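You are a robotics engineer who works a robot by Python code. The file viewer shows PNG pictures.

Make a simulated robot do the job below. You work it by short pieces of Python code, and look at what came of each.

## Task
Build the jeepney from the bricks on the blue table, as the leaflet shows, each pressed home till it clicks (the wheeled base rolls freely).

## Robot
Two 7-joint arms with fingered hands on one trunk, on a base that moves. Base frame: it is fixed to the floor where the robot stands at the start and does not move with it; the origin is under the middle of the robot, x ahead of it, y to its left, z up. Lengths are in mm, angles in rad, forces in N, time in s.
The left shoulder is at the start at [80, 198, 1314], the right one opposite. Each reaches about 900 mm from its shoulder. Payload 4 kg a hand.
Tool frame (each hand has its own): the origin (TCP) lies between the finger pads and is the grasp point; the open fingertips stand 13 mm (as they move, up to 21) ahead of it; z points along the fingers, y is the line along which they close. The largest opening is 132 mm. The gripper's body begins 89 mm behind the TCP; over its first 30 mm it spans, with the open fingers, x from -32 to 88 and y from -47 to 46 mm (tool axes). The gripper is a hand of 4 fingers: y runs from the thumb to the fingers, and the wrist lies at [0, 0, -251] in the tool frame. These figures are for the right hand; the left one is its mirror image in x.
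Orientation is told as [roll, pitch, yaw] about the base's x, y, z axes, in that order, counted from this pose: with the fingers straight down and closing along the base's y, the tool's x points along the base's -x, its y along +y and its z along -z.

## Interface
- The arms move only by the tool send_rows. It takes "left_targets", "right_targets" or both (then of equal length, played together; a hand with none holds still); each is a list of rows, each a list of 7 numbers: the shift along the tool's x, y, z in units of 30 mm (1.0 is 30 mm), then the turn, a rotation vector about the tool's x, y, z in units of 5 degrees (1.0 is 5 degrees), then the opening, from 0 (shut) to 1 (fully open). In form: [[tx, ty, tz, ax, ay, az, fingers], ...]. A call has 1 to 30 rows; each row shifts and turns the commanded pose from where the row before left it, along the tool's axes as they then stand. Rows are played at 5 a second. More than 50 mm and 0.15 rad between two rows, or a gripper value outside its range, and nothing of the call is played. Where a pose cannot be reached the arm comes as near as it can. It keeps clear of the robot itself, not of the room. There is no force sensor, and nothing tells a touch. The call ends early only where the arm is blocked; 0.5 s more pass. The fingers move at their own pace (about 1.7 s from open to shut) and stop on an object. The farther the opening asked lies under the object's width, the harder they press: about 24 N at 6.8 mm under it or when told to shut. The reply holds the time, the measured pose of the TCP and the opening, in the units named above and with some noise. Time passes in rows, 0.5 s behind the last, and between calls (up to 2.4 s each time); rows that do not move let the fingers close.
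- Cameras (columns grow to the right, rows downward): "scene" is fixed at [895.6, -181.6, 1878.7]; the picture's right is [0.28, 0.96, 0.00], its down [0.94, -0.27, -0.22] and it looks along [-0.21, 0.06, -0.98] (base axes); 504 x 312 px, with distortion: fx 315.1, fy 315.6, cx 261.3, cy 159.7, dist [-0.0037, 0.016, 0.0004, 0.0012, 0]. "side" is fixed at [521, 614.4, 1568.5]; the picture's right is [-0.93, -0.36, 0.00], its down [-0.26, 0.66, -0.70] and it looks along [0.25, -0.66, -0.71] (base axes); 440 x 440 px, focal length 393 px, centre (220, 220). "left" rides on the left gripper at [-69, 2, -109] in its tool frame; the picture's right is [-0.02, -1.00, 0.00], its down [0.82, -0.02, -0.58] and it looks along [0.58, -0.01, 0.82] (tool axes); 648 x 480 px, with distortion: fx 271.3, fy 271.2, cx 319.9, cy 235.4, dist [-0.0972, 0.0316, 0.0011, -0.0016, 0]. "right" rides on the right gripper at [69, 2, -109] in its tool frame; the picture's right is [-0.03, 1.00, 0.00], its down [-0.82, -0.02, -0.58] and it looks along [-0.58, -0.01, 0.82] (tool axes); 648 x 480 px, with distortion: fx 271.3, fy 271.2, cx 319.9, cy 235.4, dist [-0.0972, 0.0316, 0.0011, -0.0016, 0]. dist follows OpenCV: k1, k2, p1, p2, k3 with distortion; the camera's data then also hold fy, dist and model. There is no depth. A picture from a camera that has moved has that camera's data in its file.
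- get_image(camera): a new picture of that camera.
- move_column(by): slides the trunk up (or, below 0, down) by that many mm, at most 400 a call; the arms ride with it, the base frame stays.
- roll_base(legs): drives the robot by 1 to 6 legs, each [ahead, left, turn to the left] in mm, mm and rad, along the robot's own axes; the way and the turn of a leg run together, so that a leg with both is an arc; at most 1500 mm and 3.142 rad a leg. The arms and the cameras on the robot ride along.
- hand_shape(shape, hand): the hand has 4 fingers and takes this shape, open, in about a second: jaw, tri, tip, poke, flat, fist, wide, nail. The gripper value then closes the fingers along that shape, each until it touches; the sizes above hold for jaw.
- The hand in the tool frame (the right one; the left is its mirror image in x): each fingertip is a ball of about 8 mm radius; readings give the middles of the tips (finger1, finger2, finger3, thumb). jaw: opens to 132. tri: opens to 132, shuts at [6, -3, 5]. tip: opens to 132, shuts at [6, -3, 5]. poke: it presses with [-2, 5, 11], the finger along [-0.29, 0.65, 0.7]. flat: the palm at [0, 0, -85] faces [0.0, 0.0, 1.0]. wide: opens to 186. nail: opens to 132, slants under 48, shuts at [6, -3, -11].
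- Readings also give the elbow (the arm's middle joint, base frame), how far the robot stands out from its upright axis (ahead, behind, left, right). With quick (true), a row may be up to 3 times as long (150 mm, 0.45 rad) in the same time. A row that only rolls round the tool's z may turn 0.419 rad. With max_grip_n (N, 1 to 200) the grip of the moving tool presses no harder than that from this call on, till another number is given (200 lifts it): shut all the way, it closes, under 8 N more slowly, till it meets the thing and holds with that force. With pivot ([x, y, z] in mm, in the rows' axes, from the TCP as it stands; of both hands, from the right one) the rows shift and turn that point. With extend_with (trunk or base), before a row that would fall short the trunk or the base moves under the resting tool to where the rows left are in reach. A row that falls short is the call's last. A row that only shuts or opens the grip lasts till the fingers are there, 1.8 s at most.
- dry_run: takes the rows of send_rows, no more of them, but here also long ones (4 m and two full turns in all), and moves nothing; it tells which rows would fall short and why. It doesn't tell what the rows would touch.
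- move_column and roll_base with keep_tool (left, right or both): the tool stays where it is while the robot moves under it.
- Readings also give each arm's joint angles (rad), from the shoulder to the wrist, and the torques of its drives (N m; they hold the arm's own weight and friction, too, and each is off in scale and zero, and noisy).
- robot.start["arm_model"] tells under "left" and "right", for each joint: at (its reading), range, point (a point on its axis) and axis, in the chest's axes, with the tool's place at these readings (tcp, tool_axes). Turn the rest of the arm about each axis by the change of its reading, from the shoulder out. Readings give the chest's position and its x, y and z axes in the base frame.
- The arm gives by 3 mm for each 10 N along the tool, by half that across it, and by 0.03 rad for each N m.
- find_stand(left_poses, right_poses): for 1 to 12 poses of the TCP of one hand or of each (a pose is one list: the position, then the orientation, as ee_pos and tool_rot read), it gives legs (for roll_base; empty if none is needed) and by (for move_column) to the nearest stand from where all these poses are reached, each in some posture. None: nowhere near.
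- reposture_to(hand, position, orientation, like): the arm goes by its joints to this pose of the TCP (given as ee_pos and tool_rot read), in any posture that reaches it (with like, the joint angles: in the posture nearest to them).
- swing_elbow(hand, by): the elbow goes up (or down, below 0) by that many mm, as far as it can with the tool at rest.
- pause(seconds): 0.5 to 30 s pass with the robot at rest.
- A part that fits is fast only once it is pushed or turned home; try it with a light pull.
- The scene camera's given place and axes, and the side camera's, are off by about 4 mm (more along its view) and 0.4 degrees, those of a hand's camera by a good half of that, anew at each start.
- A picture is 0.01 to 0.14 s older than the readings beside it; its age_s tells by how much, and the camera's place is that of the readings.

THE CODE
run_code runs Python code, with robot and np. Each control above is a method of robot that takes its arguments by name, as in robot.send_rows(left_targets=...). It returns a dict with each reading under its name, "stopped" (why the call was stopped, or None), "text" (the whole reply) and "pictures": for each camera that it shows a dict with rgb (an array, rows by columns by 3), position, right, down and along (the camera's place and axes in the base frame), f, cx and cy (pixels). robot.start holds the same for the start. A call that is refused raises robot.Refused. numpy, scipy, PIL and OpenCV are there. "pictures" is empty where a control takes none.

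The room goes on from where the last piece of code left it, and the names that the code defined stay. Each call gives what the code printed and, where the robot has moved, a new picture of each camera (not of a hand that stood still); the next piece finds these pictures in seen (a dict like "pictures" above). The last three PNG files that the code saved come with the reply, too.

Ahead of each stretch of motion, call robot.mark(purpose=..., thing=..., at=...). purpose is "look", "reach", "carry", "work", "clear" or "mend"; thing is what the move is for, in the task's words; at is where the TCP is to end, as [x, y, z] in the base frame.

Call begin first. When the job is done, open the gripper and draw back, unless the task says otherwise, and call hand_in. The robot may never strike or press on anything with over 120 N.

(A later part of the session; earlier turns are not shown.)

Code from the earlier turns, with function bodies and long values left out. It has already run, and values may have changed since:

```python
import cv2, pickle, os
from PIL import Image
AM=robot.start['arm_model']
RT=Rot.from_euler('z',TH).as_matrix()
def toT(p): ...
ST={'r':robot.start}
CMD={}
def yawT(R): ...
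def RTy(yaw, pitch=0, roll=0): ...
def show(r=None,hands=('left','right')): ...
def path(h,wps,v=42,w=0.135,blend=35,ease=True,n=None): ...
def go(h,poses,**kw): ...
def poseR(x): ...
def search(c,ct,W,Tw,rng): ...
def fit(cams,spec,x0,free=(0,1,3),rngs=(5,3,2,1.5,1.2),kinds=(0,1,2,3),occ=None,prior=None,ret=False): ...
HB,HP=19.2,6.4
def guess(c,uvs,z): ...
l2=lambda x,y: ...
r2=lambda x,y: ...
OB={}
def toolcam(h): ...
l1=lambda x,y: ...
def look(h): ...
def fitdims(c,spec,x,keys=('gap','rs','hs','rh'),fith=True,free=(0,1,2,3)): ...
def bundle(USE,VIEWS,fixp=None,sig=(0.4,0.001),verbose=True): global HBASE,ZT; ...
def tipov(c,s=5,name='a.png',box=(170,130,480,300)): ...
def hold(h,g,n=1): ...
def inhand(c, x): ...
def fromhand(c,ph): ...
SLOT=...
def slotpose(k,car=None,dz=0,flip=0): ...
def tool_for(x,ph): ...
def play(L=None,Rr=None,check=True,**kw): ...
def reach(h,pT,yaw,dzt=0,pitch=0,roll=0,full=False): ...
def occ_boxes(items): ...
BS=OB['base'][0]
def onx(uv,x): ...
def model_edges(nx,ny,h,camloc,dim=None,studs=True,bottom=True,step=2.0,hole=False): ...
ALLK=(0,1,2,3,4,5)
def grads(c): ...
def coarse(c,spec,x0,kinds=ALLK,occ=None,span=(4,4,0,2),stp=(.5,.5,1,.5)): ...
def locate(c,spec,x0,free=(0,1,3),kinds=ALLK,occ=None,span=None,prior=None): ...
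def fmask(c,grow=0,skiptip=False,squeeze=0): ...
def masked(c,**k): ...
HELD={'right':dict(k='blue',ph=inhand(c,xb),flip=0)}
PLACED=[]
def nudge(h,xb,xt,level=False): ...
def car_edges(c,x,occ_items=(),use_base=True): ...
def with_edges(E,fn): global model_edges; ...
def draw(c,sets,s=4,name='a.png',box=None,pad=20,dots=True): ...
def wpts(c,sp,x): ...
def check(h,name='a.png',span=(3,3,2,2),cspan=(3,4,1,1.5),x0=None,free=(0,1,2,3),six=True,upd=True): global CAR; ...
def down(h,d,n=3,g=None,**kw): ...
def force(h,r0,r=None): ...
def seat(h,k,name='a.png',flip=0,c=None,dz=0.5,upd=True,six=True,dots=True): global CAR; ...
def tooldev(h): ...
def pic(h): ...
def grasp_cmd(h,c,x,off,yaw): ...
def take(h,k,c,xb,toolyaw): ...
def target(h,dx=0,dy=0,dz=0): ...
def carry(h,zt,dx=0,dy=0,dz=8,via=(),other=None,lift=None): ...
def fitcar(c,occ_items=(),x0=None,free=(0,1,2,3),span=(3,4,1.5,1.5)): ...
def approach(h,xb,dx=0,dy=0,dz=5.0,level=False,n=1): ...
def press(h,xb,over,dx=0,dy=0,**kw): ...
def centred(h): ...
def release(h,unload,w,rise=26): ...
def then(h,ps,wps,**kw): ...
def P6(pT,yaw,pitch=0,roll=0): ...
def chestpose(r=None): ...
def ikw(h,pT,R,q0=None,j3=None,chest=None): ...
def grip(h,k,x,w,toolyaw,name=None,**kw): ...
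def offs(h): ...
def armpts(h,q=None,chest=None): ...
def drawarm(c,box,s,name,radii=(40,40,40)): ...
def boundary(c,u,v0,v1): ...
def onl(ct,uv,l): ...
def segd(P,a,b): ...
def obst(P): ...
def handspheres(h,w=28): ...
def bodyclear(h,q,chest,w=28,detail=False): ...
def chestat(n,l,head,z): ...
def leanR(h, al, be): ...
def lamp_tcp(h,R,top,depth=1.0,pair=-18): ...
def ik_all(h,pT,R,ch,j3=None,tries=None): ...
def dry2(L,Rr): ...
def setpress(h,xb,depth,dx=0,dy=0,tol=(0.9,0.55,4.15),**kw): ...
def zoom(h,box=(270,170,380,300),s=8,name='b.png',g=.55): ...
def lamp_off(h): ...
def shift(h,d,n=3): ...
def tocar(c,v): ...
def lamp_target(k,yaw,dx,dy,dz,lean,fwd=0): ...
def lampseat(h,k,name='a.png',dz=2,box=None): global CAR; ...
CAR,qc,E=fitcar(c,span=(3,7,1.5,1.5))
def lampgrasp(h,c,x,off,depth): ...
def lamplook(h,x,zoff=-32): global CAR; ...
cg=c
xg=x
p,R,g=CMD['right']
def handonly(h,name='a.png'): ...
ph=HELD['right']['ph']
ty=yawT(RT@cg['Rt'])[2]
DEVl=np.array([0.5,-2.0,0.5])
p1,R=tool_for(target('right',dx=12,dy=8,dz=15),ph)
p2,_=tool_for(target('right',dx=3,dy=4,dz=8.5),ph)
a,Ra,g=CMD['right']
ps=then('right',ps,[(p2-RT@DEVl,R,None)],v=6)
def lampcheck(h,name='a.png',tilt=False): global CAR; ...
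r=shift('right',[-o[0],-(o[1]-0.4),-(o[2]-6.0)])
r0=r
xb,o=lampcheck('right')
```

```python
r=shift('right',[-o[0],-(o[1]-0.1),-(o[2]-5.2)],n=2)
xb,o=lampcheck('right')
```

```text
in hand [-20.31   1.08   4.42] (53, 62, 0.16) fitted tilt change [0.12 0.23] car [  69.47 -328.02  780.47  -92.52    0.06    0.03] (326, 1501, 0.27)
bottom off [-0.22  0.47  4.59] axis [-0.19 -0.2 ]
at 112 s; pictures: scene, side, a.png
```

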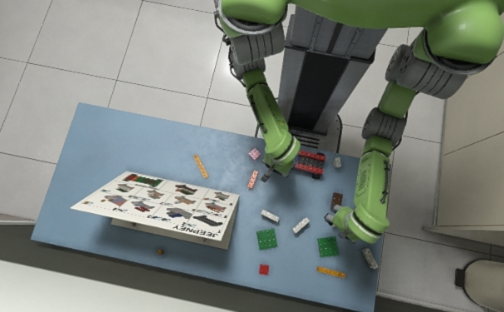

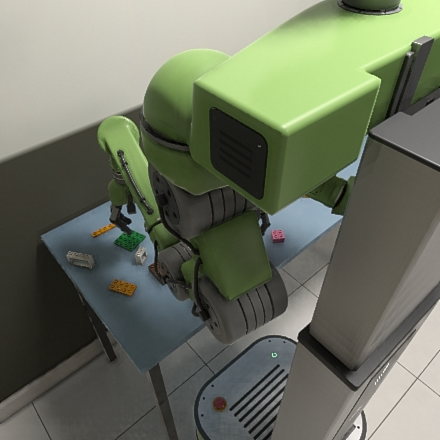

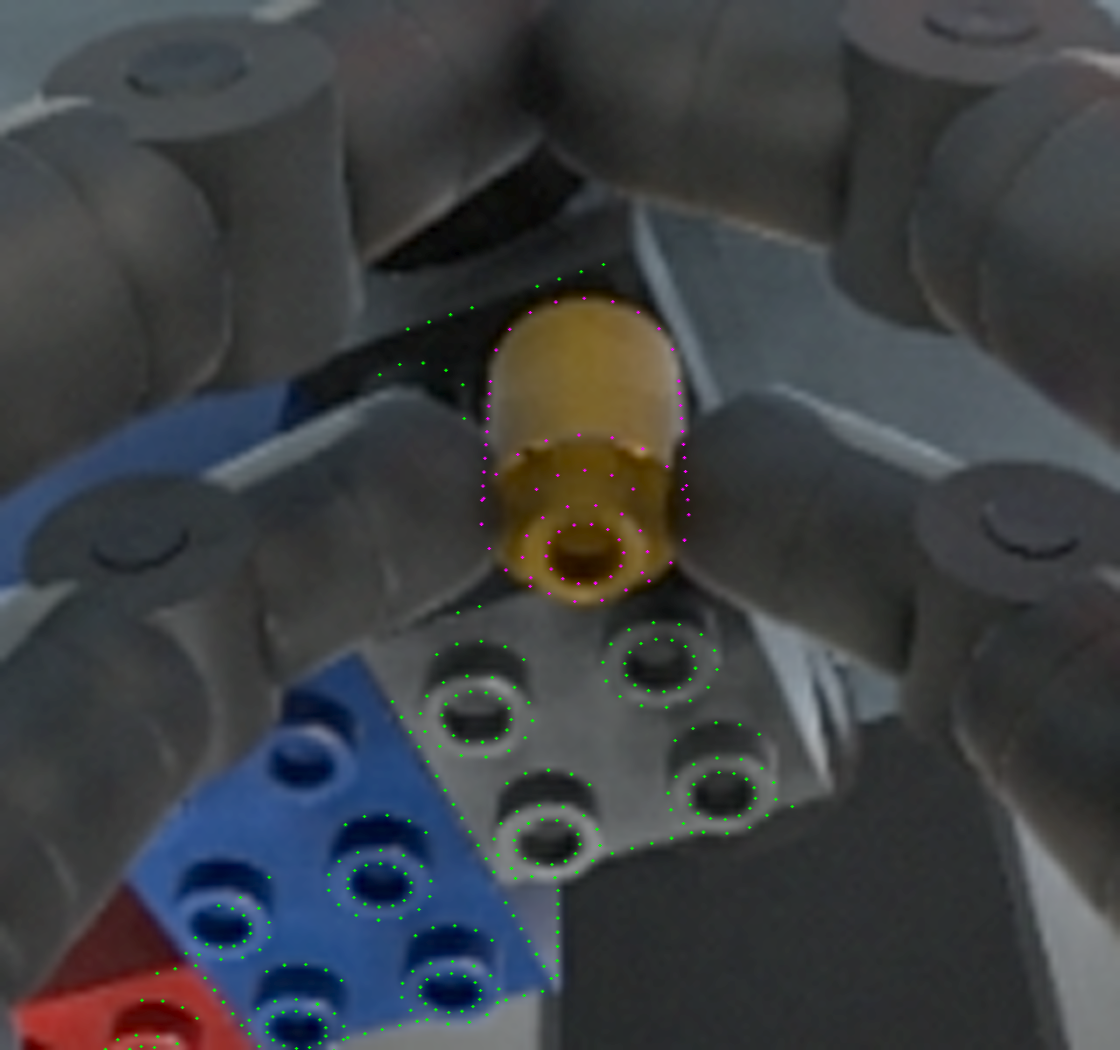

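```python
robot.mark(purpose='work',thing='yellow round lamp',at=(CMD['right'][0]-[0,0,4.6]).tolist())
r=shift('right',[0.1,-0.25,-4.0]); print('F',force('right',r0))
xb,o=lampcheck('right',tilt=True)
```

```text
F 4.1
in hand [-20.58   1.09   4.42] (57, 62, 0.29) fitted tilt change [ 1.19 -1.27] car [  69.71 -327.31  781.94  -92.46    0.05    0.  ] (315, 1501, 0.24)
bottom off [-0.12 -0.27  2.74] axis [1.44 0.49]
at 113 s; pictures: scene, side, a.png
```

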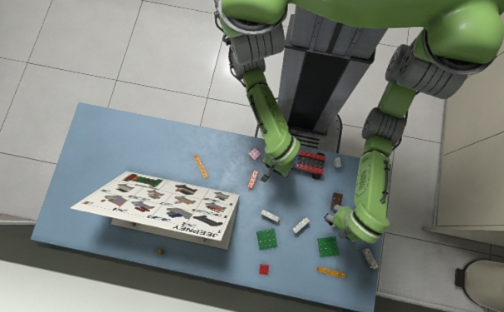

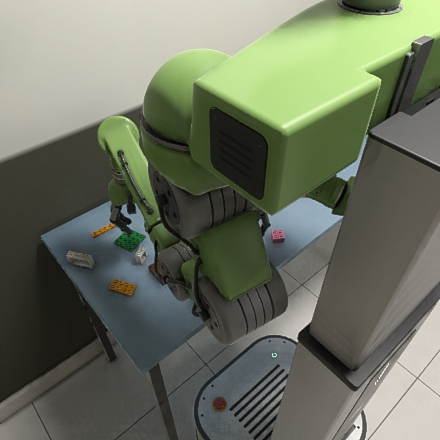

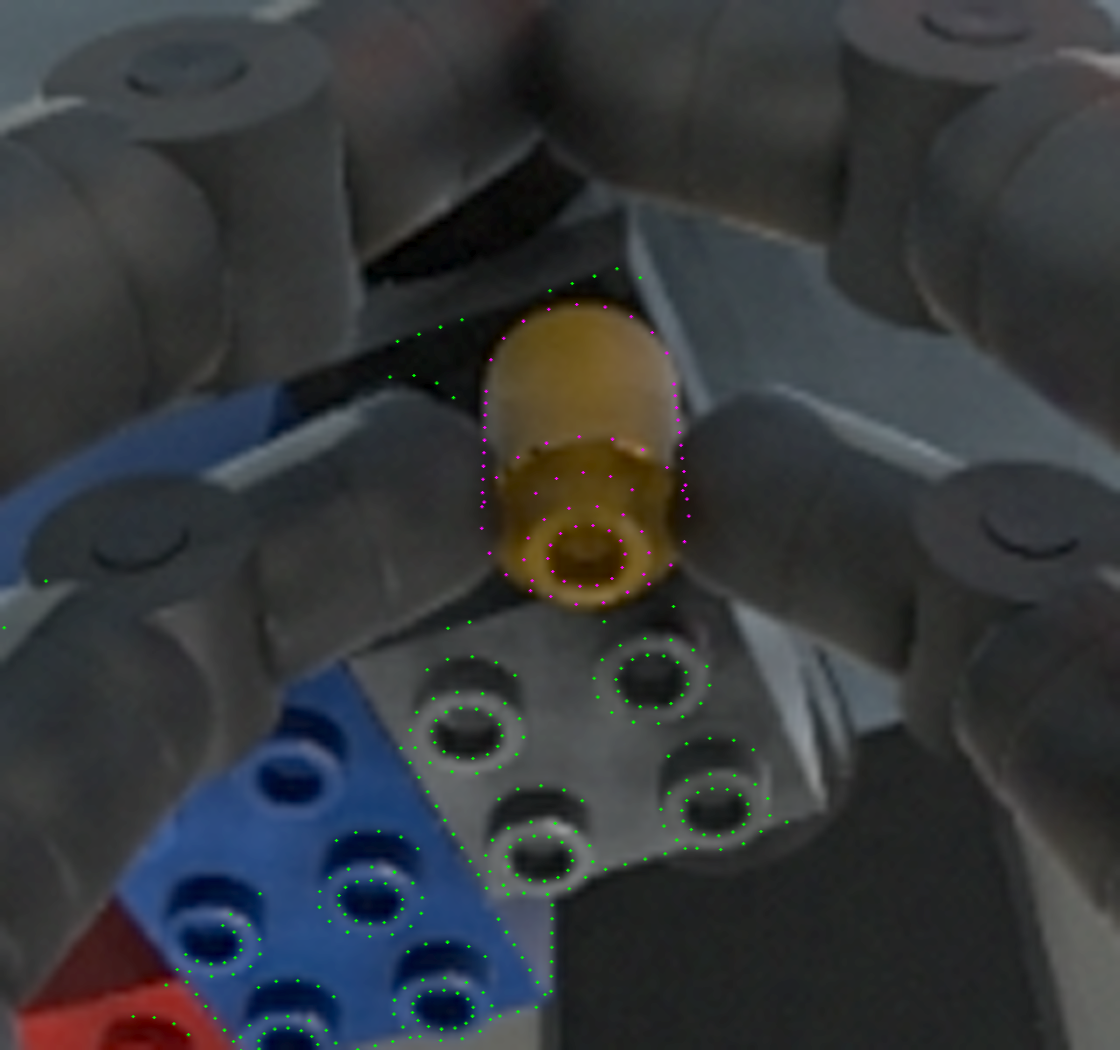

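```python
def cartilt(h):
    c=HELD[h]['c']; cB=masked(c,grow=1.0,squeeze=1); E=car_edges(c,CAR,[(SLOT[HELD[h]['k']][0],HELD[h]['xb'])])
    x,q=with_edges(E,lambda:fit([cB],BS,CAR,free=range(6),kinds=ALLK,rngs=(2,1.5,1,1))); print('car free',x,q)
r=shift('right',[0,0,-4.0]); print('F',force('right',r0),r['right_fingertips'])
xb,o=lampcheck('right',tilt=True); cartilt('right')
```

```text
F 6.6 [[17.8, 5.0, 2.0], [-17.8, 13.6, 3.5], [-17.7, -11.7, 4.6], [18.7, -7.1, 3.6]]
in hand [-21.08   3.03   4.41] (42, 62, 0.26) fitted tilt change [-0.05  1.17] car [  69.17 -327.24  780.67  -92.45    0.09    0.01] (332, 1485, 0.27)
bottom off [ 2.17 -1.7  -1.12] axis [-1.1   0.34]
car free [  69.52 -327.33  781.01  -92.42    0.48    0.1 ] (333, 1486, 0.26)
at 113 s; pictures: scene, right, side, a.png
```

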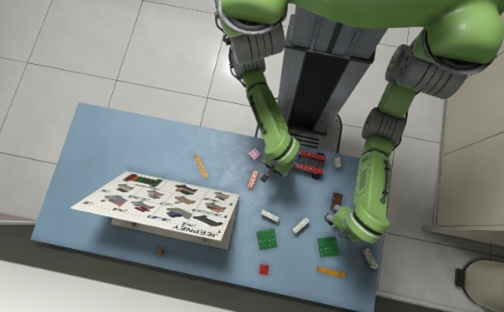

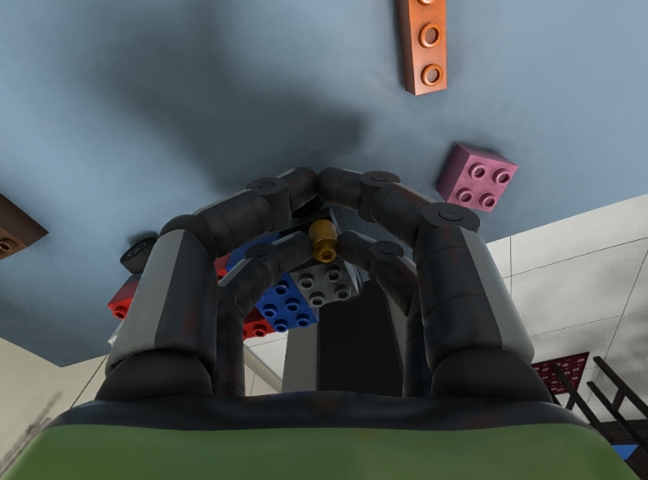

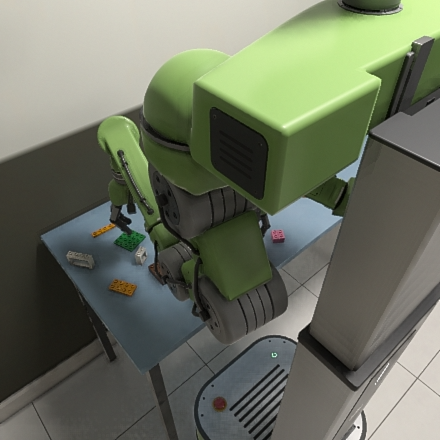

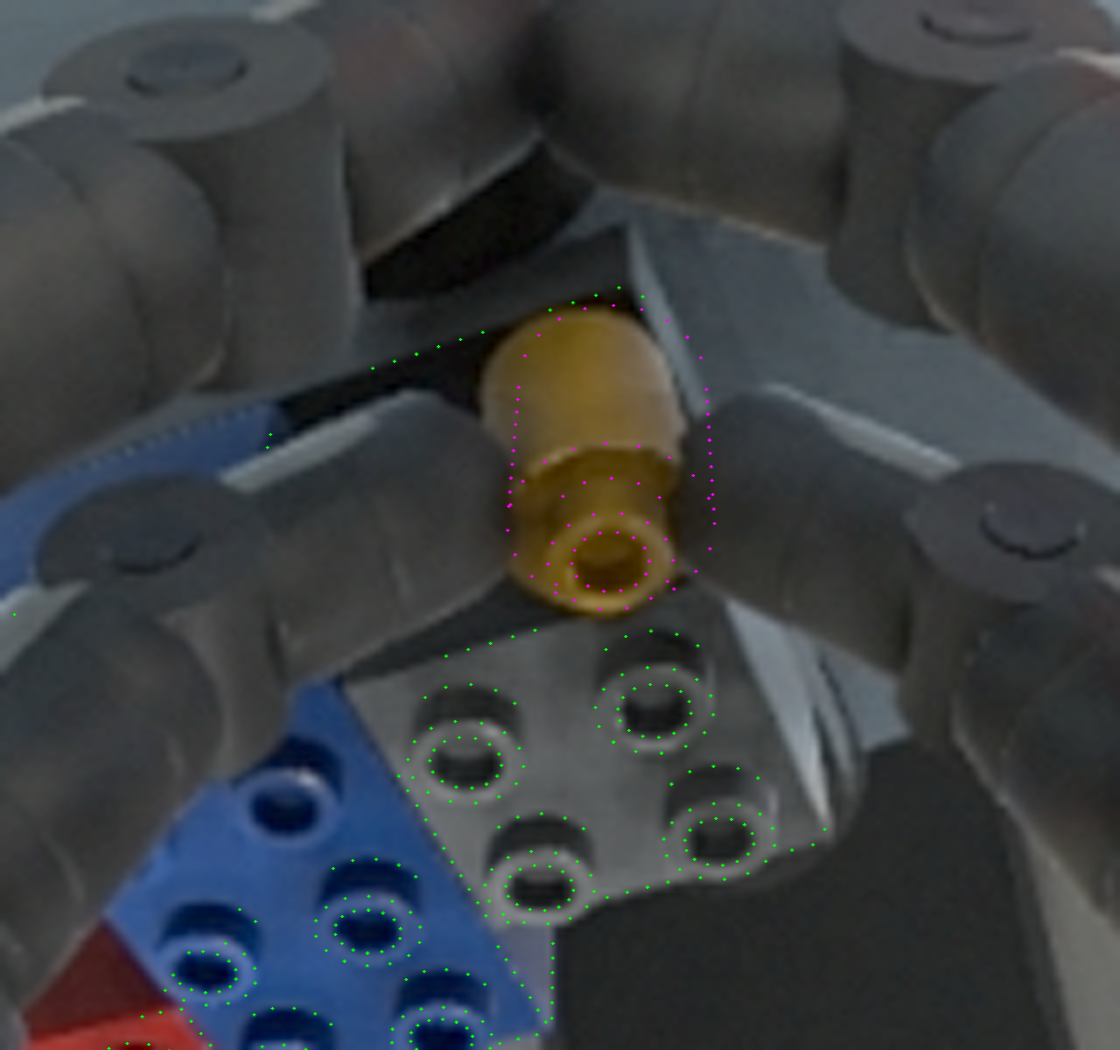

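```python
def lampfit(h,k,name='a.png',c=None):
    c=c or HELD[h]['c']; cm=masked(c,skiptip=True); best=[]
    for dz in (0,1,2,3,4):
        for fw in (0,4,8):
            for ln in (-4,0,4):
                x0=lamp_target(k,0,0,0,dz,ln,fw); x,q=fit([cm],(0,0,HB),x0,free=(0,1,4,5),kinds=(1,2,3,4,5),rngs=(2,1.5,1,1))
                Rc=poseR(CAR); ax=poseR(x)[:,2]; o=Rc.T@(x[:3]-ax*HB-CAR[:3])-[*SLOT[k][1:3],0]
                best.append((dz,q,o,np.degrees(Rc.T@ax)[:2],x))
    for dz in (0,1,2,3,4):
        b=min([b for b in best if b[0]==dz],key=lambda b:b[1][2]/b[1][0]**2); print(b[1],'bottom',b[2],'axis',b[3],'in hand',inhand(c,b[4])[0])
        if dz==2: draw(cm,[wpts(c,(0,0,HB),b[4])],s=12,box=(285,200,365,290),name=name)
lampfit('right','lampF')
```

```text
(54, 62, 0.2) bottom [-0.58 -0.5   0.02] axis [ 6.08 -0.62] in hand [-20.37   2.41   3.38]
(54, 62, 0.17) bottom [-0.39  0.09  1.07] axis [ 6.28 -0.14] in hand [-19.58   2.4    2.33]
(53, 62, 0.18) bottom [-0.22  0.51  1.89] axis [6.44 0.3 ] in hand [-18.97   2.41   1.52]
(54, 62, 0.17) bottom [-0.01  1.03  2.9 ] axis [6.58 0.86] in hand [-18.22   2.41   0.52]
(52, 62, 0.19) bottom [0.18 1.55 3.91] axis [6.75 1.38] in hand [-17.48   2.41  -0.48]
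at 113 s; pictures: a.png
```

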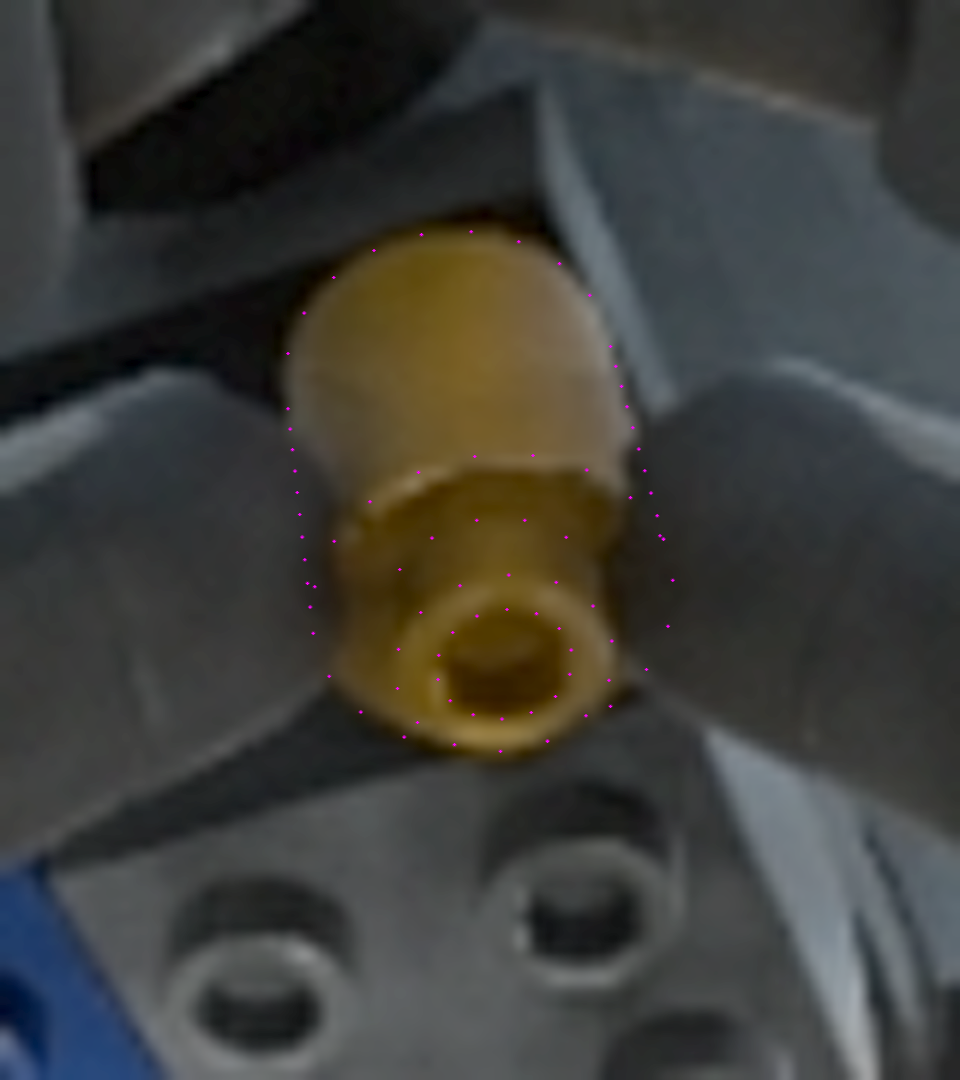

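```python
p,R,g=CMD['right']
robot.mark(purpose='clear',thing='yellow round lamp',at=(p+[0,0,16]).tolist())
ps=[(p+[0,0,1.0],R,g),(p+[0,0,1.5],R,12.5/132),(p+[0,0,2.0],R,16/132),(p+[0,0,2.5],R,20/132),(p+[0,0,3],R,20/132),(p+[0,0,8],R,20/132),(p+[0,0,16],R,20/132)]
r=go('right',ps); print(r['right_gripper_width'],r['right_fingertips'])
c,xl=lampseat('right','lampF',dz=1)
```

```text
20.6 [[17.2, 18.5, 5.2], [-18.1, 19.0, 5.7], [-17.4, -17.6, 6.4], [19.3, -18.8, 5.0]]
car [  68.94 -321.89  780.74  -92.52    0.05    0.08] (360, 1511, 0.26) up if centred 0.62 (55, 80, 0.48) top off [ 0.89 -0.6   0.62] axis [ 3.48 -1.28] (61, 79, 0.33)
at 115 s; pictures: scene, right, side, a.png
```

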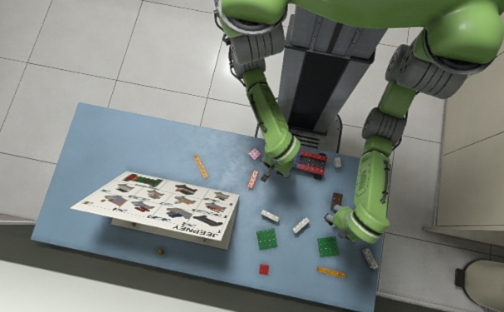

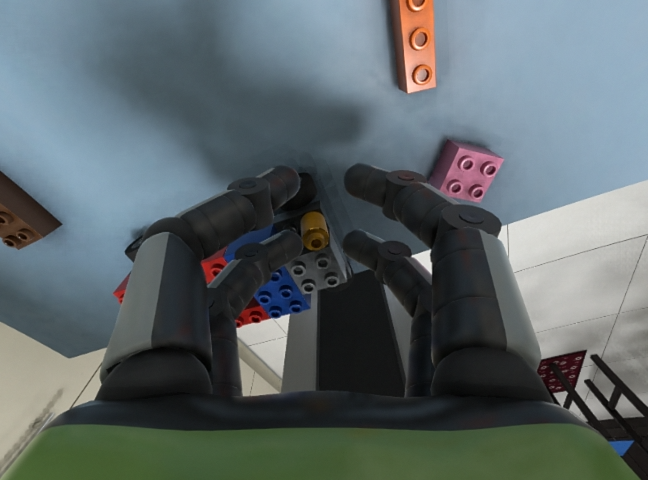

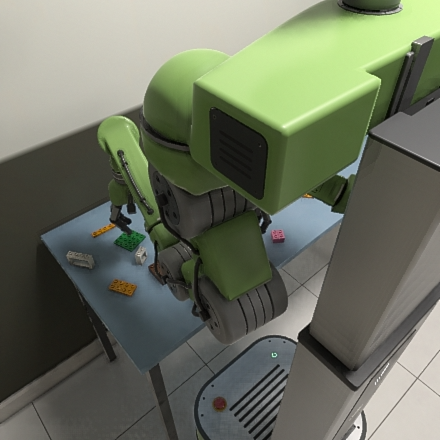

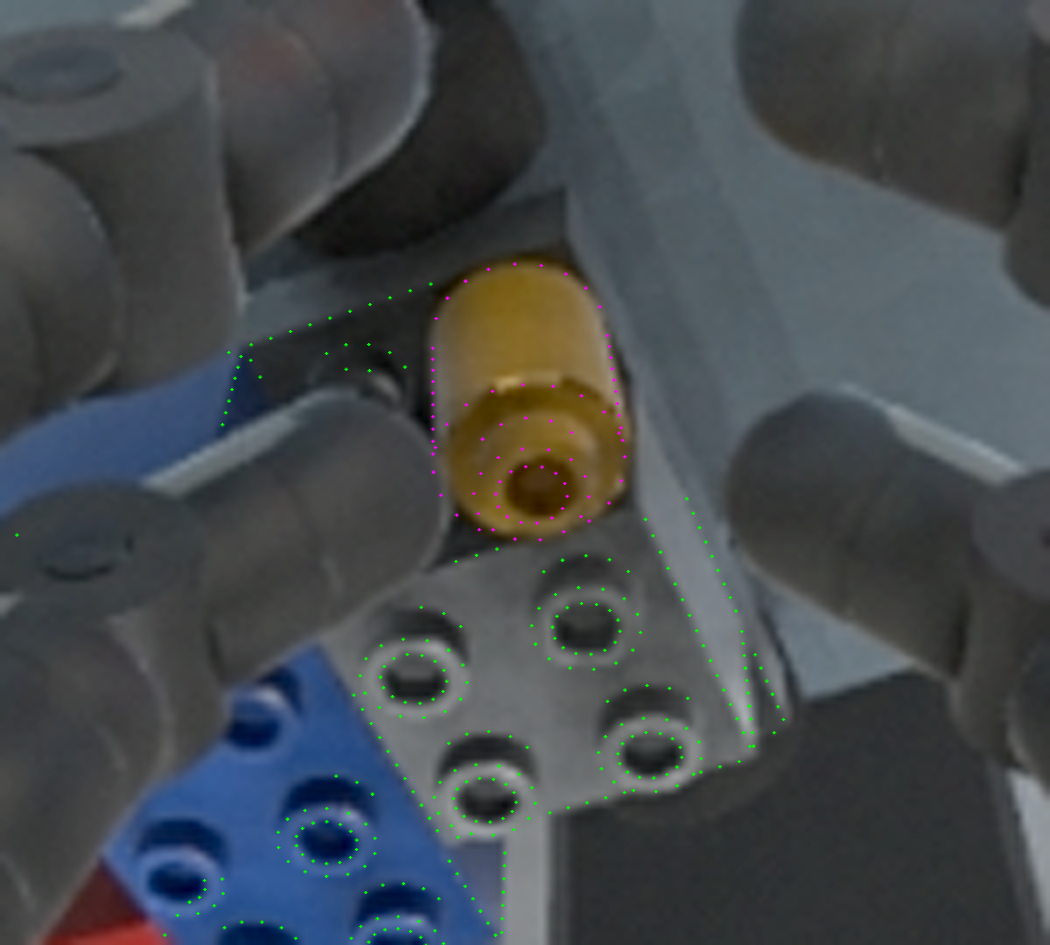

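```python
PLACED.append('lampF')
def carpose_cmd(h,c,pos_car,yaw_rel):
    """command that puts the TCP at a place in the car frame, hand vertical, corrected by the present tracking error"""
    Rt=RT.T@RTy(CAR[3]+yaw_rel); want=CAR[:3]+poseR(CAR)@np.array(pos_car,float)
    return CMD[h][0]+RT@(want-c['tcp']), RT@Rt@c['Rt'].T@RT.T@CMD[h][1]
th=np.radians(28); p,R=carpose_cmd('right',c,[72-18*np.sin(th),24-18*np.cos(th),36+6],270-28)
robot.mark(purpose='work',thing='yellow round lamp',at=(p-[0,0,6]).tolist())
ps=path('right',[(CMD['right'][0]+[0,0,4],None,12/132),(p,R,0)],v=9,w=0.06,blend=4)
r=go('right',ps+[ps[-1]]); print(r['right_gripper_width'],r['right_fingertips']); r0=r
c=look('right'); CAR,qc,E=fitcar(c,span=(3,4,1.5,1.5)); print(CAR,qc); Rc=poseR(CAR); print(tocar(c,c['tips']))
zoom('right',box=(240,130,400,300),s=6)
```

```text
0.0 [[17.5, 3.9, 4.2], [-17.5, 5.4, 4.4], [-17.1, -3.7, 3.5], [18.9, -4.5, 3.6]]
[  69.05 -321.38  781.2   -92.24    0.09   -0.08] (135, 1751, 0.2)
[[ 76.5   20.89  37.83]
 [ 61.22 -10.63  37.82]
 [ 53.4   -5.96  38.73]
 [ 69.77  26.11  38.43]]
at 117 s; pictures: scene, right, side, b.png
```

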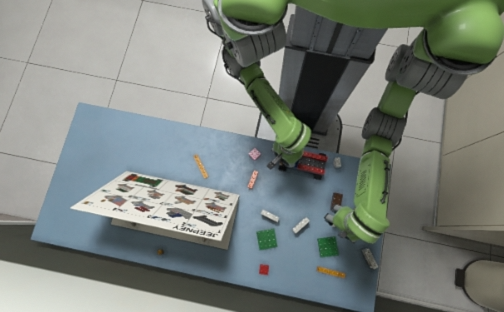

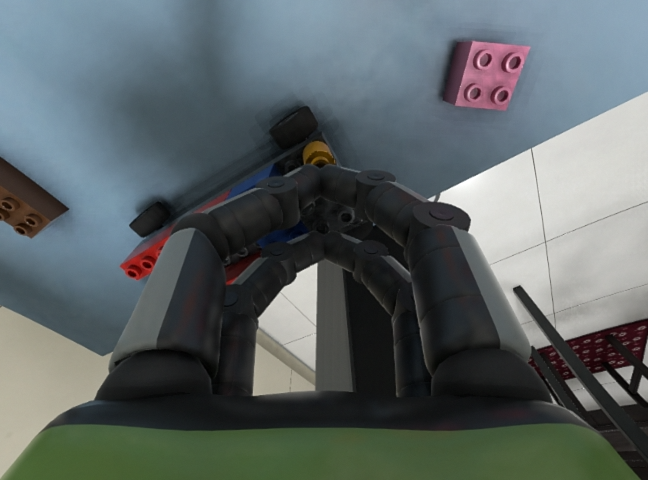

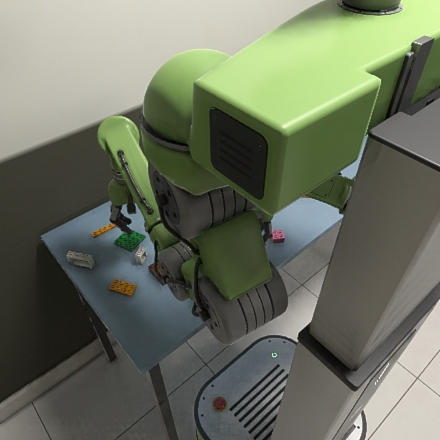

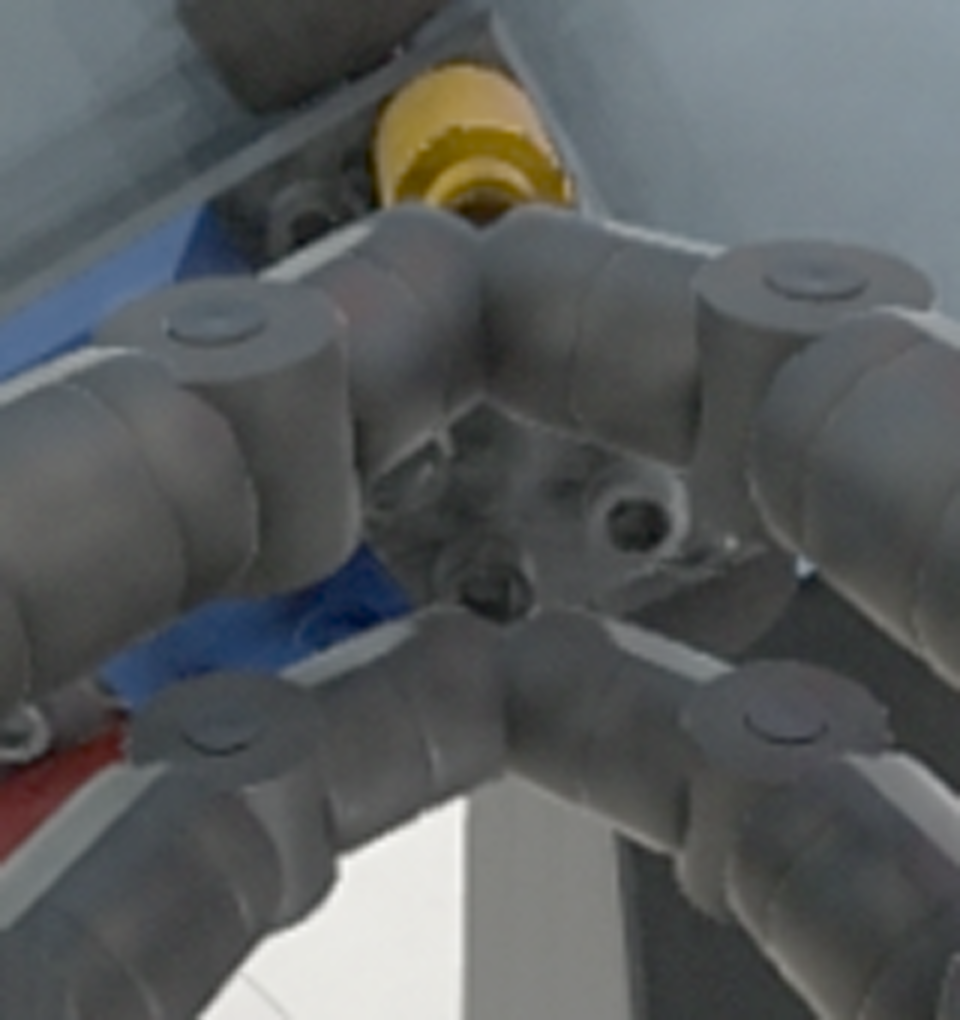

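```python
p,R,g=CMD['right']; p=p+RT@poseR(CAR)@[-0.8,0.4,0]
r=go('right',[(p-[0,0,z],R,0) for z in (3,6,9,13,17,20)]); print('F',force('right',r0),r['right_fingertips']); zoom('right',box=(240,130,400,300),s=6)
robot.mark(purpose='clear',thing='yellow round lamp',at=(p+R@[30,0,0]+[0,0,8]).tolist())
r=go('right',[(p-[0,0,12],R,0),(p-[0,0,5],R,0),(p+[0,0,2],R,0),(p+R@[12,0,0]+[0,0,6],R,12/132),(p+R@[28,0,0]+[0,0,8],R,24/132),(p+R@[34,0,0]+[0,0,9],R,24/132)])
c,xl=lampseat('right','lampF',dz=0.5)
```

```text
F 35.8 [[18.1, 4.1, 3.1], [-17.8, 6.0, 2.3], [-17.7, -4.1, 2.7], [19.1, -5.0, 4.0]]
car [  68.76 -320.87  780.98  -92.39    0.05    0.09] (430, 1558, 0.21) up if centred -0.09 (79, 82, 0.26) top off [-0.02  0.01 -0.09] axis [0.73 0.25] (78, 82, 0.26)
at 120 s; pictures: scene, right, side, b.png, a.png
```

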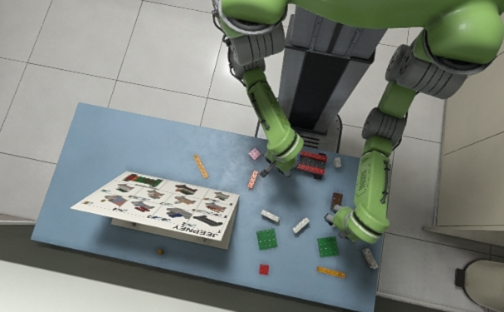

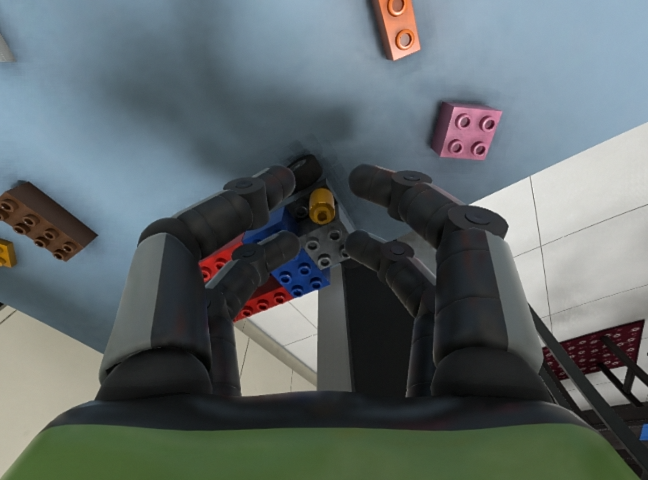

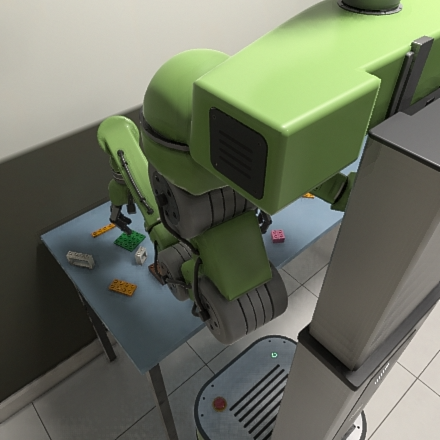

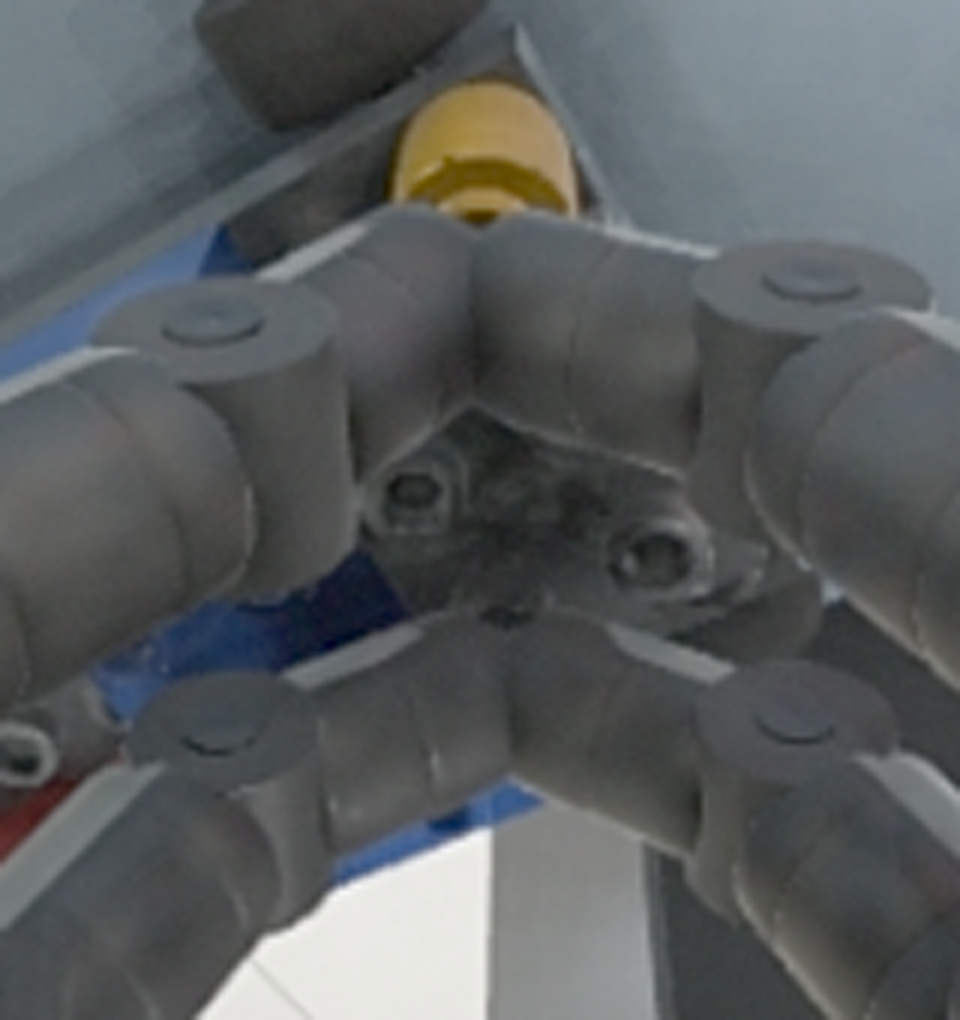

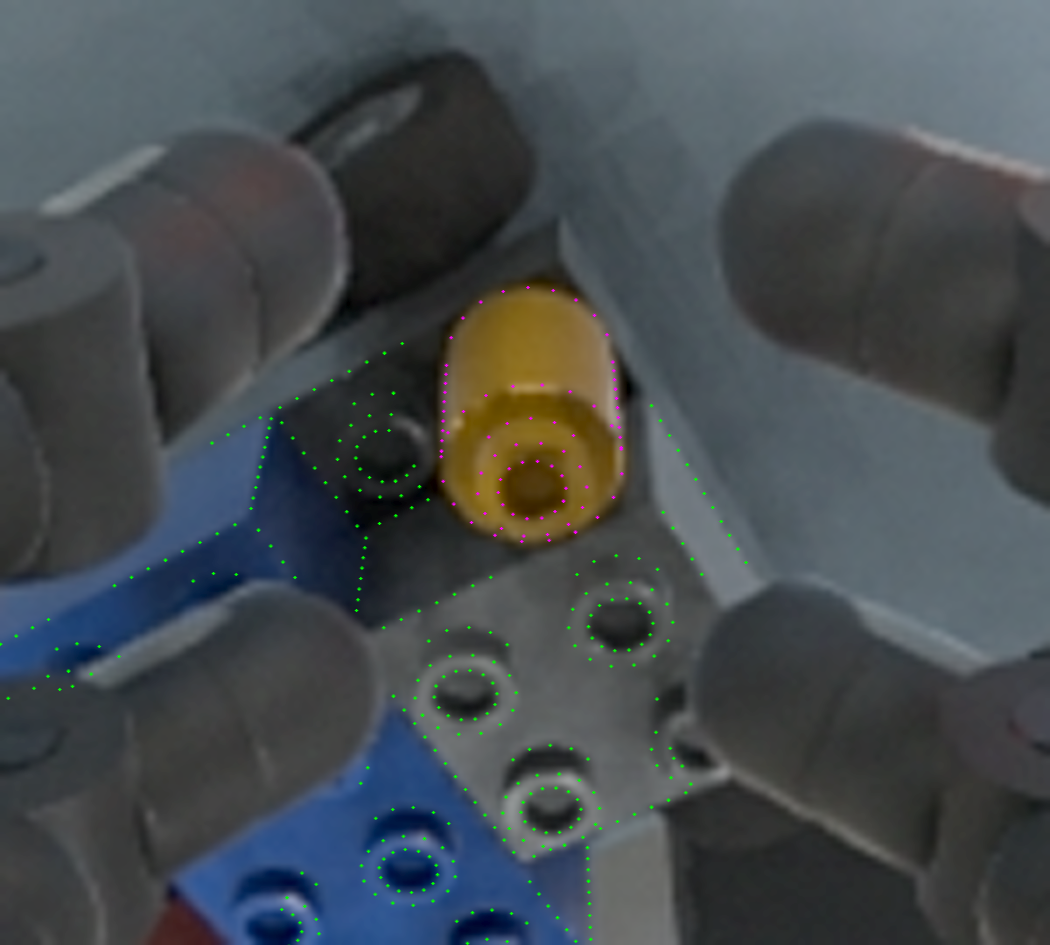

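```python
show()
for n in ('scene','side'):
    c=robot.get_image(camera=n)['pictures'][n]
    Image.fromarray(cv2.resize(c['rgb'],None,fx=2.6,fy=2.6,interpolation=cv2.INTER_CUBIC)).save(n+'.png')
print(ST['r']['text'])
```

```text
t 120.3 stopped None
left T [ 264.3 -179.2  877.7] rpyT [  0.06  -0.06 150.17] w 30.7 dev [-1.1 -0.9  0.9] [ 0.2  -0.11  0.17] q [-0.148, -0.513, 1.312, 1.265, 1.829, 2.88, -0.112]
right T [ 102.7 -401.5  832. ] rpyT [  0.    -0.17 149.48] w 23.6 dev [-3.2 -1.1  1.2] [0.1  0.07 0.19] q [-0.572, -1.038, 1.23, 1.735, 2.162, 2.498, -1.45]
clock: 120.3
left_ee_pos: [949.4, 56.8, 877.7]
left_tool_rot: [0.001, -0.001, 2.133]
left_gripper_width: 30.7
left_shape: jaw
left_fingertips: [[-18.2, 22.9, 4.8], [18.0, 22.8, 5.4], [17.8, -22.4, 4.5], [-17.9, -22.6, 5.5]]
left_joint angles: [-0.148, -0.513, 1.312, 1.265, 1.829, 2.88, -0.112]
left_joint torques: [0.65, 7.31, 14.2, 8.38, -0.02, -0.02, -0.14]
left_elbow: [719.5, 229.2, 1013.9]
right_ee_pos: [702.5, -63.8, 832.0]
right_tool_rot: [0.0, -0.003, 2.121]
right_gripper_width: 23.6
right_shape: tri
right_fingertips: [[17.9, 20.3, 5.3], [-18.1, 19.6, 4.9], [-18.1, -19.8, 4.8], [19.0, -19.9, 5.0]]
right_joint angles: [-0.572, -1.038, 1.23, 1.735, 2.162, 2.498, -1.45]
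right_joint torques: [-0.54, 1.53, 9.02, 7.08, 0.04, 0.02, 0.04]
right_elbow: [405.0, -89.6, 1008.5]
right joints allow a turn about the tool's z of: [4.712, -1.571]
trunk travel left (down, up): [-666.0, 174.0]
robot x, y, heading: [505.9, 130.2, -0.494]
stands out: [484.0, 275.0, 275.0, 355.0]
chest position: [506.8, 128.7, 1253.7]
chest axes: [[0.8813, -0.4725, -0.0009], [0.4725, 0.8813, 0.0], [0.0008, -0.0005, 1.0]]
at 120 s; pictures: scene.png, side.png
```

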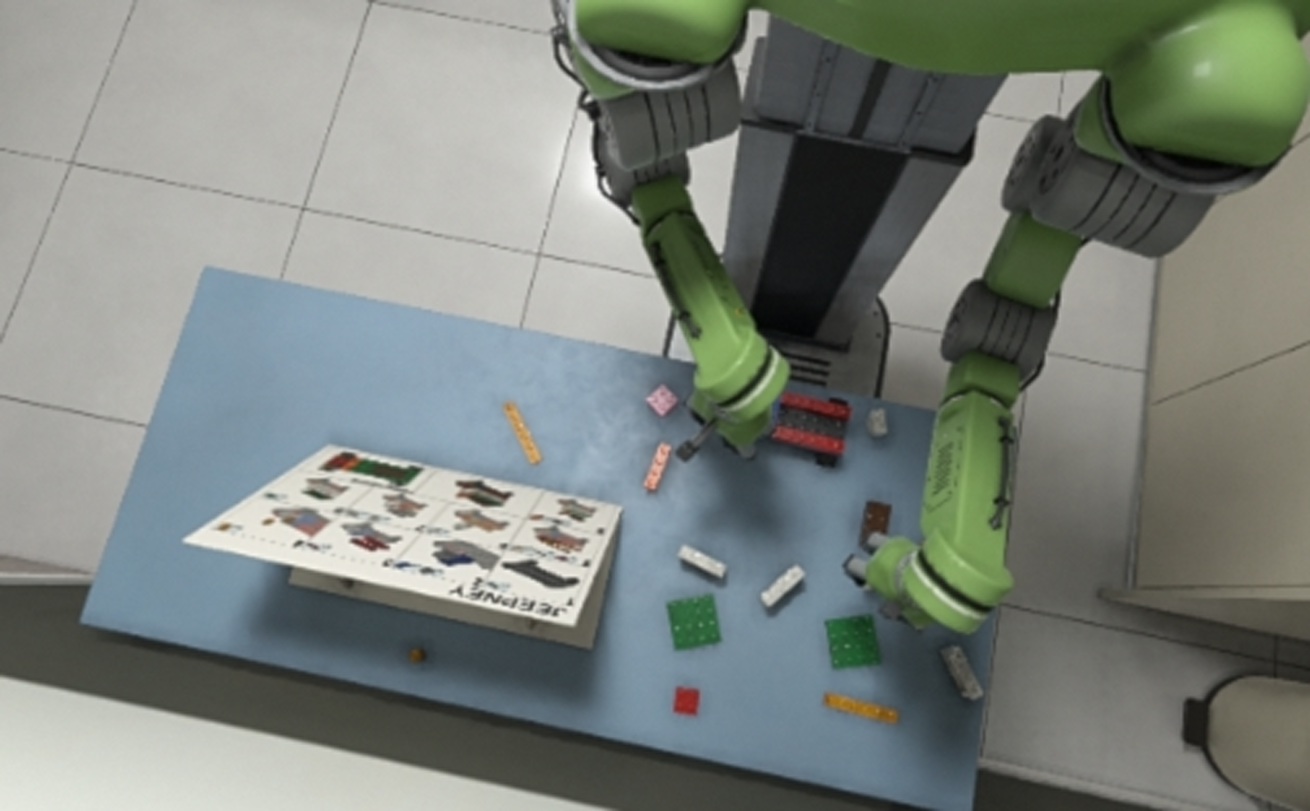

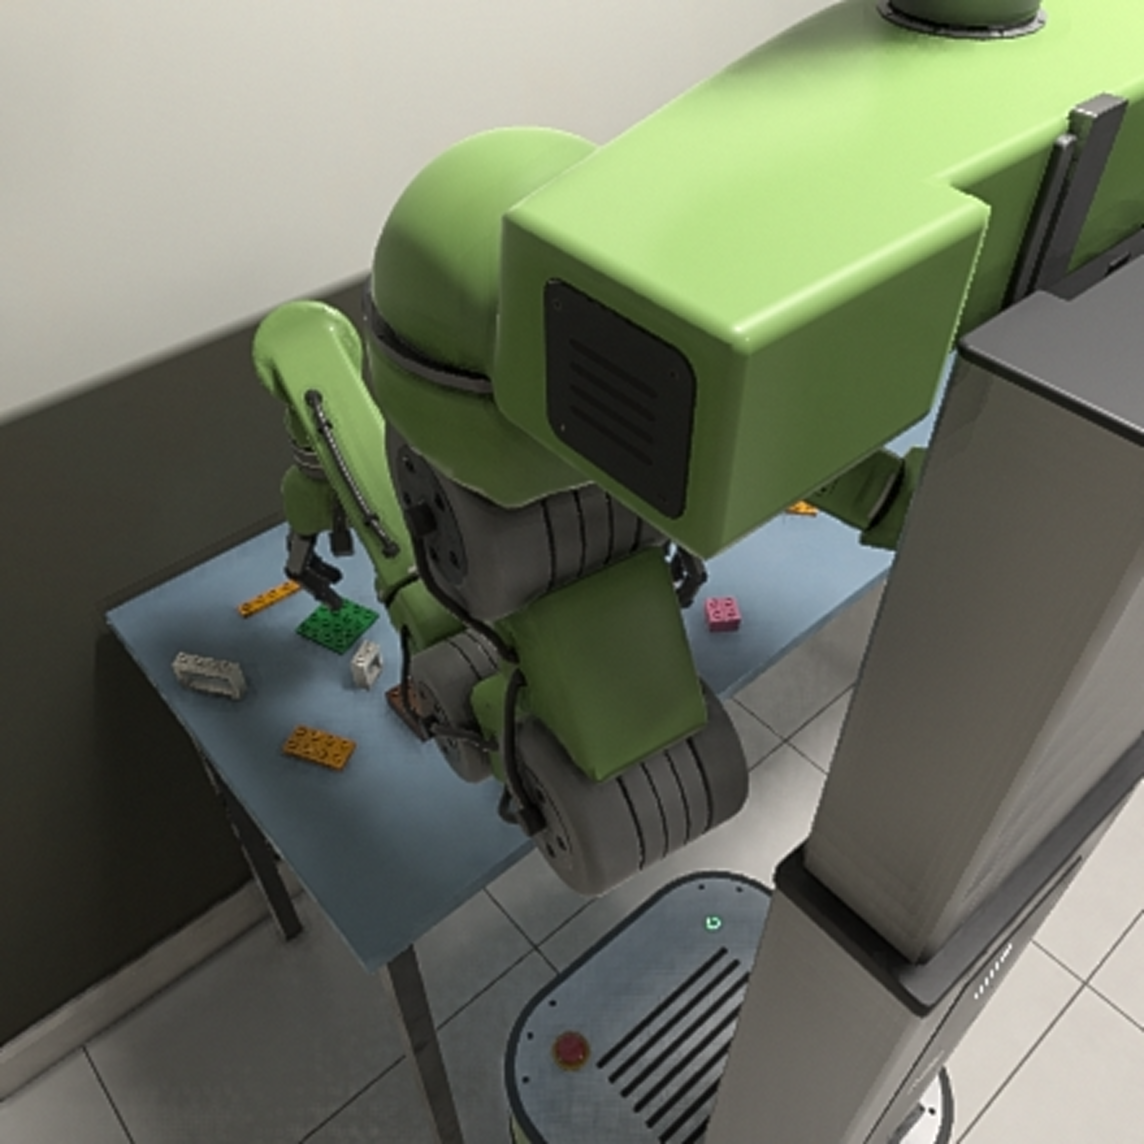

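```python
m=AM['left']
for k in m: print(k,m[k])
pts,p,R,axs=armpts('left'); print(toT(pts).round(0),toT(p)); print((axs@RT).round(2))
L2=OB['lamp2'][1]
def evalstand(n0,l0,hd,yaw,z=1427,pitch=0,roll=0,j3=None,dz=0,q0=None,w=28):
    ch=chestat(n0,l0,hd,z); R=RTy(yaw,pitch,roll); p=lamp_tcp('left',R,L2,depth=0.5,pair=-20.5)+[0,0,dz]
    if q0 is None: e,q=min(ik_all('left',p,R,ch,j3=j3,tries=((2.3,2.0,1.0),(2.6,2.0,2.6))),key=lambda t:t[0])
    else: q,e,_=ikw('left',p,R,q0=q0,j3=j3,chest=ch)
    return e,q,bodyclear('left',q,ch,w=w,detail=True)
for st in ((0,-470,-30),(70,-550,0),(30,-500,-20),(0,-440,-30),(0,-500,-30)):
    for yaw in (180,200,220,240):
        e,q,(D,i)=evalstand(*st,yaw); print(st,yaw,round(e,1),q.round(2),D,i)
```

```text
at [-0.1672, -0.98576, 1.65998, 1.37113, 1.90782, 2.79619, -2.63719]
range [[-1.8675, 1.8675], [-1.15192, 2.16421], [-0.45379, 1.65806], [0.03491, 2.56563], [-2.86234, 2.86234], [-2.86234, 2.86234], [-3.00197, 3.00197]]
point [[78.8, 197.5, 100.3], [78.9, 197.5, 0.2], [-59.1, 220.8, -92.6], [72.1, 198.7, -201.2], [174.0, 181.5, -188.6], [355.9, 150.7, -93.6], [356.0, 150.6, -163.6]]
axis [[-0.0009, 0.0, 1.0], [-0.1664, -0.9861, -0.0002], [-0.1664, -0.9861, -0.0002], [-0.1664, -0.9861, -0.0002], [-0.8767, 0.1481, -0.4577], [-0.7597, 0.4185, 0.4977], [-0.0024, 0.0015, 1.0]]
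slides [False, False, False, False, False, False, False]
tcp [356.5, 150.4, -345.0]
tool_axes [[-1.0, -0.001, -0.0024], [-0.001, 1.0, -0.0015], [0.0024, -0.0015, -1.0]]
[[ -81. -126. 1354.]
 [ -81. -126. 1254.]
 [-162. -114. 1108.]
 [ -18. -136. 1016.]
 [  83. -151. 1031.]
 [ 264. -179. 1129.]
 [ 264. -179. 1059.]] [ 263.73 -179.17  877.52]
[[ 0.   -0.    1.  ]
 [-0.15 -0.99 -0.  ]
 [-0.15 -0.99 -0.  ]
 [-0.15 -0.99 -0.  ]
 [-0.87  0.13 -0.47]
 [-0.79  0.35  0.5 ]
 [ 0.    0.    1.  ]]
(0, -470, -30) 180 0.0 [-0.43  0.61  0.05  0.49  2.76  1.36  2.13] [ 3.8 63.1 23.8 26.5] [63 17 33 22]
(0, -470, -30) 200 0.0 [-0.43  0.7  -0.03  0.44  2.77  1.32  2.51] [ 6.7 57.8 22.6 26.5] [63 28 33 22]
(0, -470, -30) 220 0.5 [-0.43  0.9  -0.21  0.33  2.82  1.19  2.9 ] [13.9 35.7 19.4 26.7] [63 28 33  8]
(0, -470, -30) 240 30.1 [-0.37  0.74 -0.21  0.68  2.83  1.41  2.98] [19.6 56.1 -1.4 34.4] [62 28 33  1]
(70, -550, 0) 180 0.0 [-0.9   0.61  0.06  0.49  2.76  1.37  2.09] [ 2.2 63.1 23.8 26.5] [63 17 33 22]
(70, -550, 0) 200 0.0 [-0.91  0.69 -0.02  0.44  2.77  1.32  2.46] [ 5.1 57.8 22.6 26.5] [63 28 33 22]
(70, -550, 0) 220 0.2 [-0.91  0.89 -0.21  0.33  2.81  1.19  2.85] [12.6 35.5 19.1 26.6] [63 28 33  8]
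(70, -550, 0) 240 24.3 [-0.86  0.75 -0.21  0.66  2.82  1.39  2.98] [15.3 51.8  3.6 33.5] [62 28 33  1]
(30, -500, -20) 180 0.0 [-0.6   0.56  0.1   0.53  2.75  1.4   2.13] [ 2.1 63.1 23.8 26.5] [62 17 33 22]
(30, -500, -20) 200 0.0 [-0.61  0.63  0.03  0.49  2.76  1.36  2.5 ] [ 5.2 57.8 22.6 26.5] [63 28 33 22]
(30, -500, -20) 220 0.0 [-0.61  0.74 -0.06  0.42  2.78  1.3   2.87] [10.3 35.4 19.  26.5] [63 28 33  8]
(30, -500, -20) 240 29.1 [-0.55  0.72 -0.21  0.72  2.82  1.43  2.98] [18.2 55.5 -2.2 33.8] [61 28 33  1]
(0, -440, -30) 180 6.8 [-0.46  0.9  -0.21  0.33  2.82  1.17  2.23] [ 6.5 65.8 29.2 28.7] [33 17 33 22]
(0, -440, -30) 200 10.5 [-0.46  0.91 -0.21  0.33  2.83  1.16  2.59] [ 5.3 65.7 30.9 29.9] [33 28 33 22]
(0, -440, -30) 220 14.5 [-0.47  0.91 -0.21  0.33  2.83  1.15  2.95] [ 6.1 43.9 27.1 31.3] [33 28  3  8]
(0, -440, -30) 240 43.4 [-0.4   0.77 -0.21  0.65  2.84  1.38  2.98] [23.8 63.   4.7 42.8] [62 28 33  8]
(0, -500, -30) 180 0.0 [-0.39  0.41  0.2   0.64  2.71  1.48  2.05] [-4.6 63.1 23.8 26.5] [62 17 33  1]
(0, -500, -30) 200 0.0 [-0.4   0.46  0.16  0.62  2.72  1.46  2.42] [-2.6 57.8 22.5 26.5] [62 28 33  8]
(0, -500, -30) 220 0.0 [-0.4   0.52  0.11  0.59  2.73  1.43  2.78] [ 1.  35.4 19.  26.5] [62 28 33  8]
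(0, -500, -30) 240 18.7 [-0.36  0.65 -0.21  0.83  2.76  1.5   2.98] [ 8.3 48.7  2.1 31. ] [61 28 33  1]
at 120 s; pictures: none, as the robot has not moved
```

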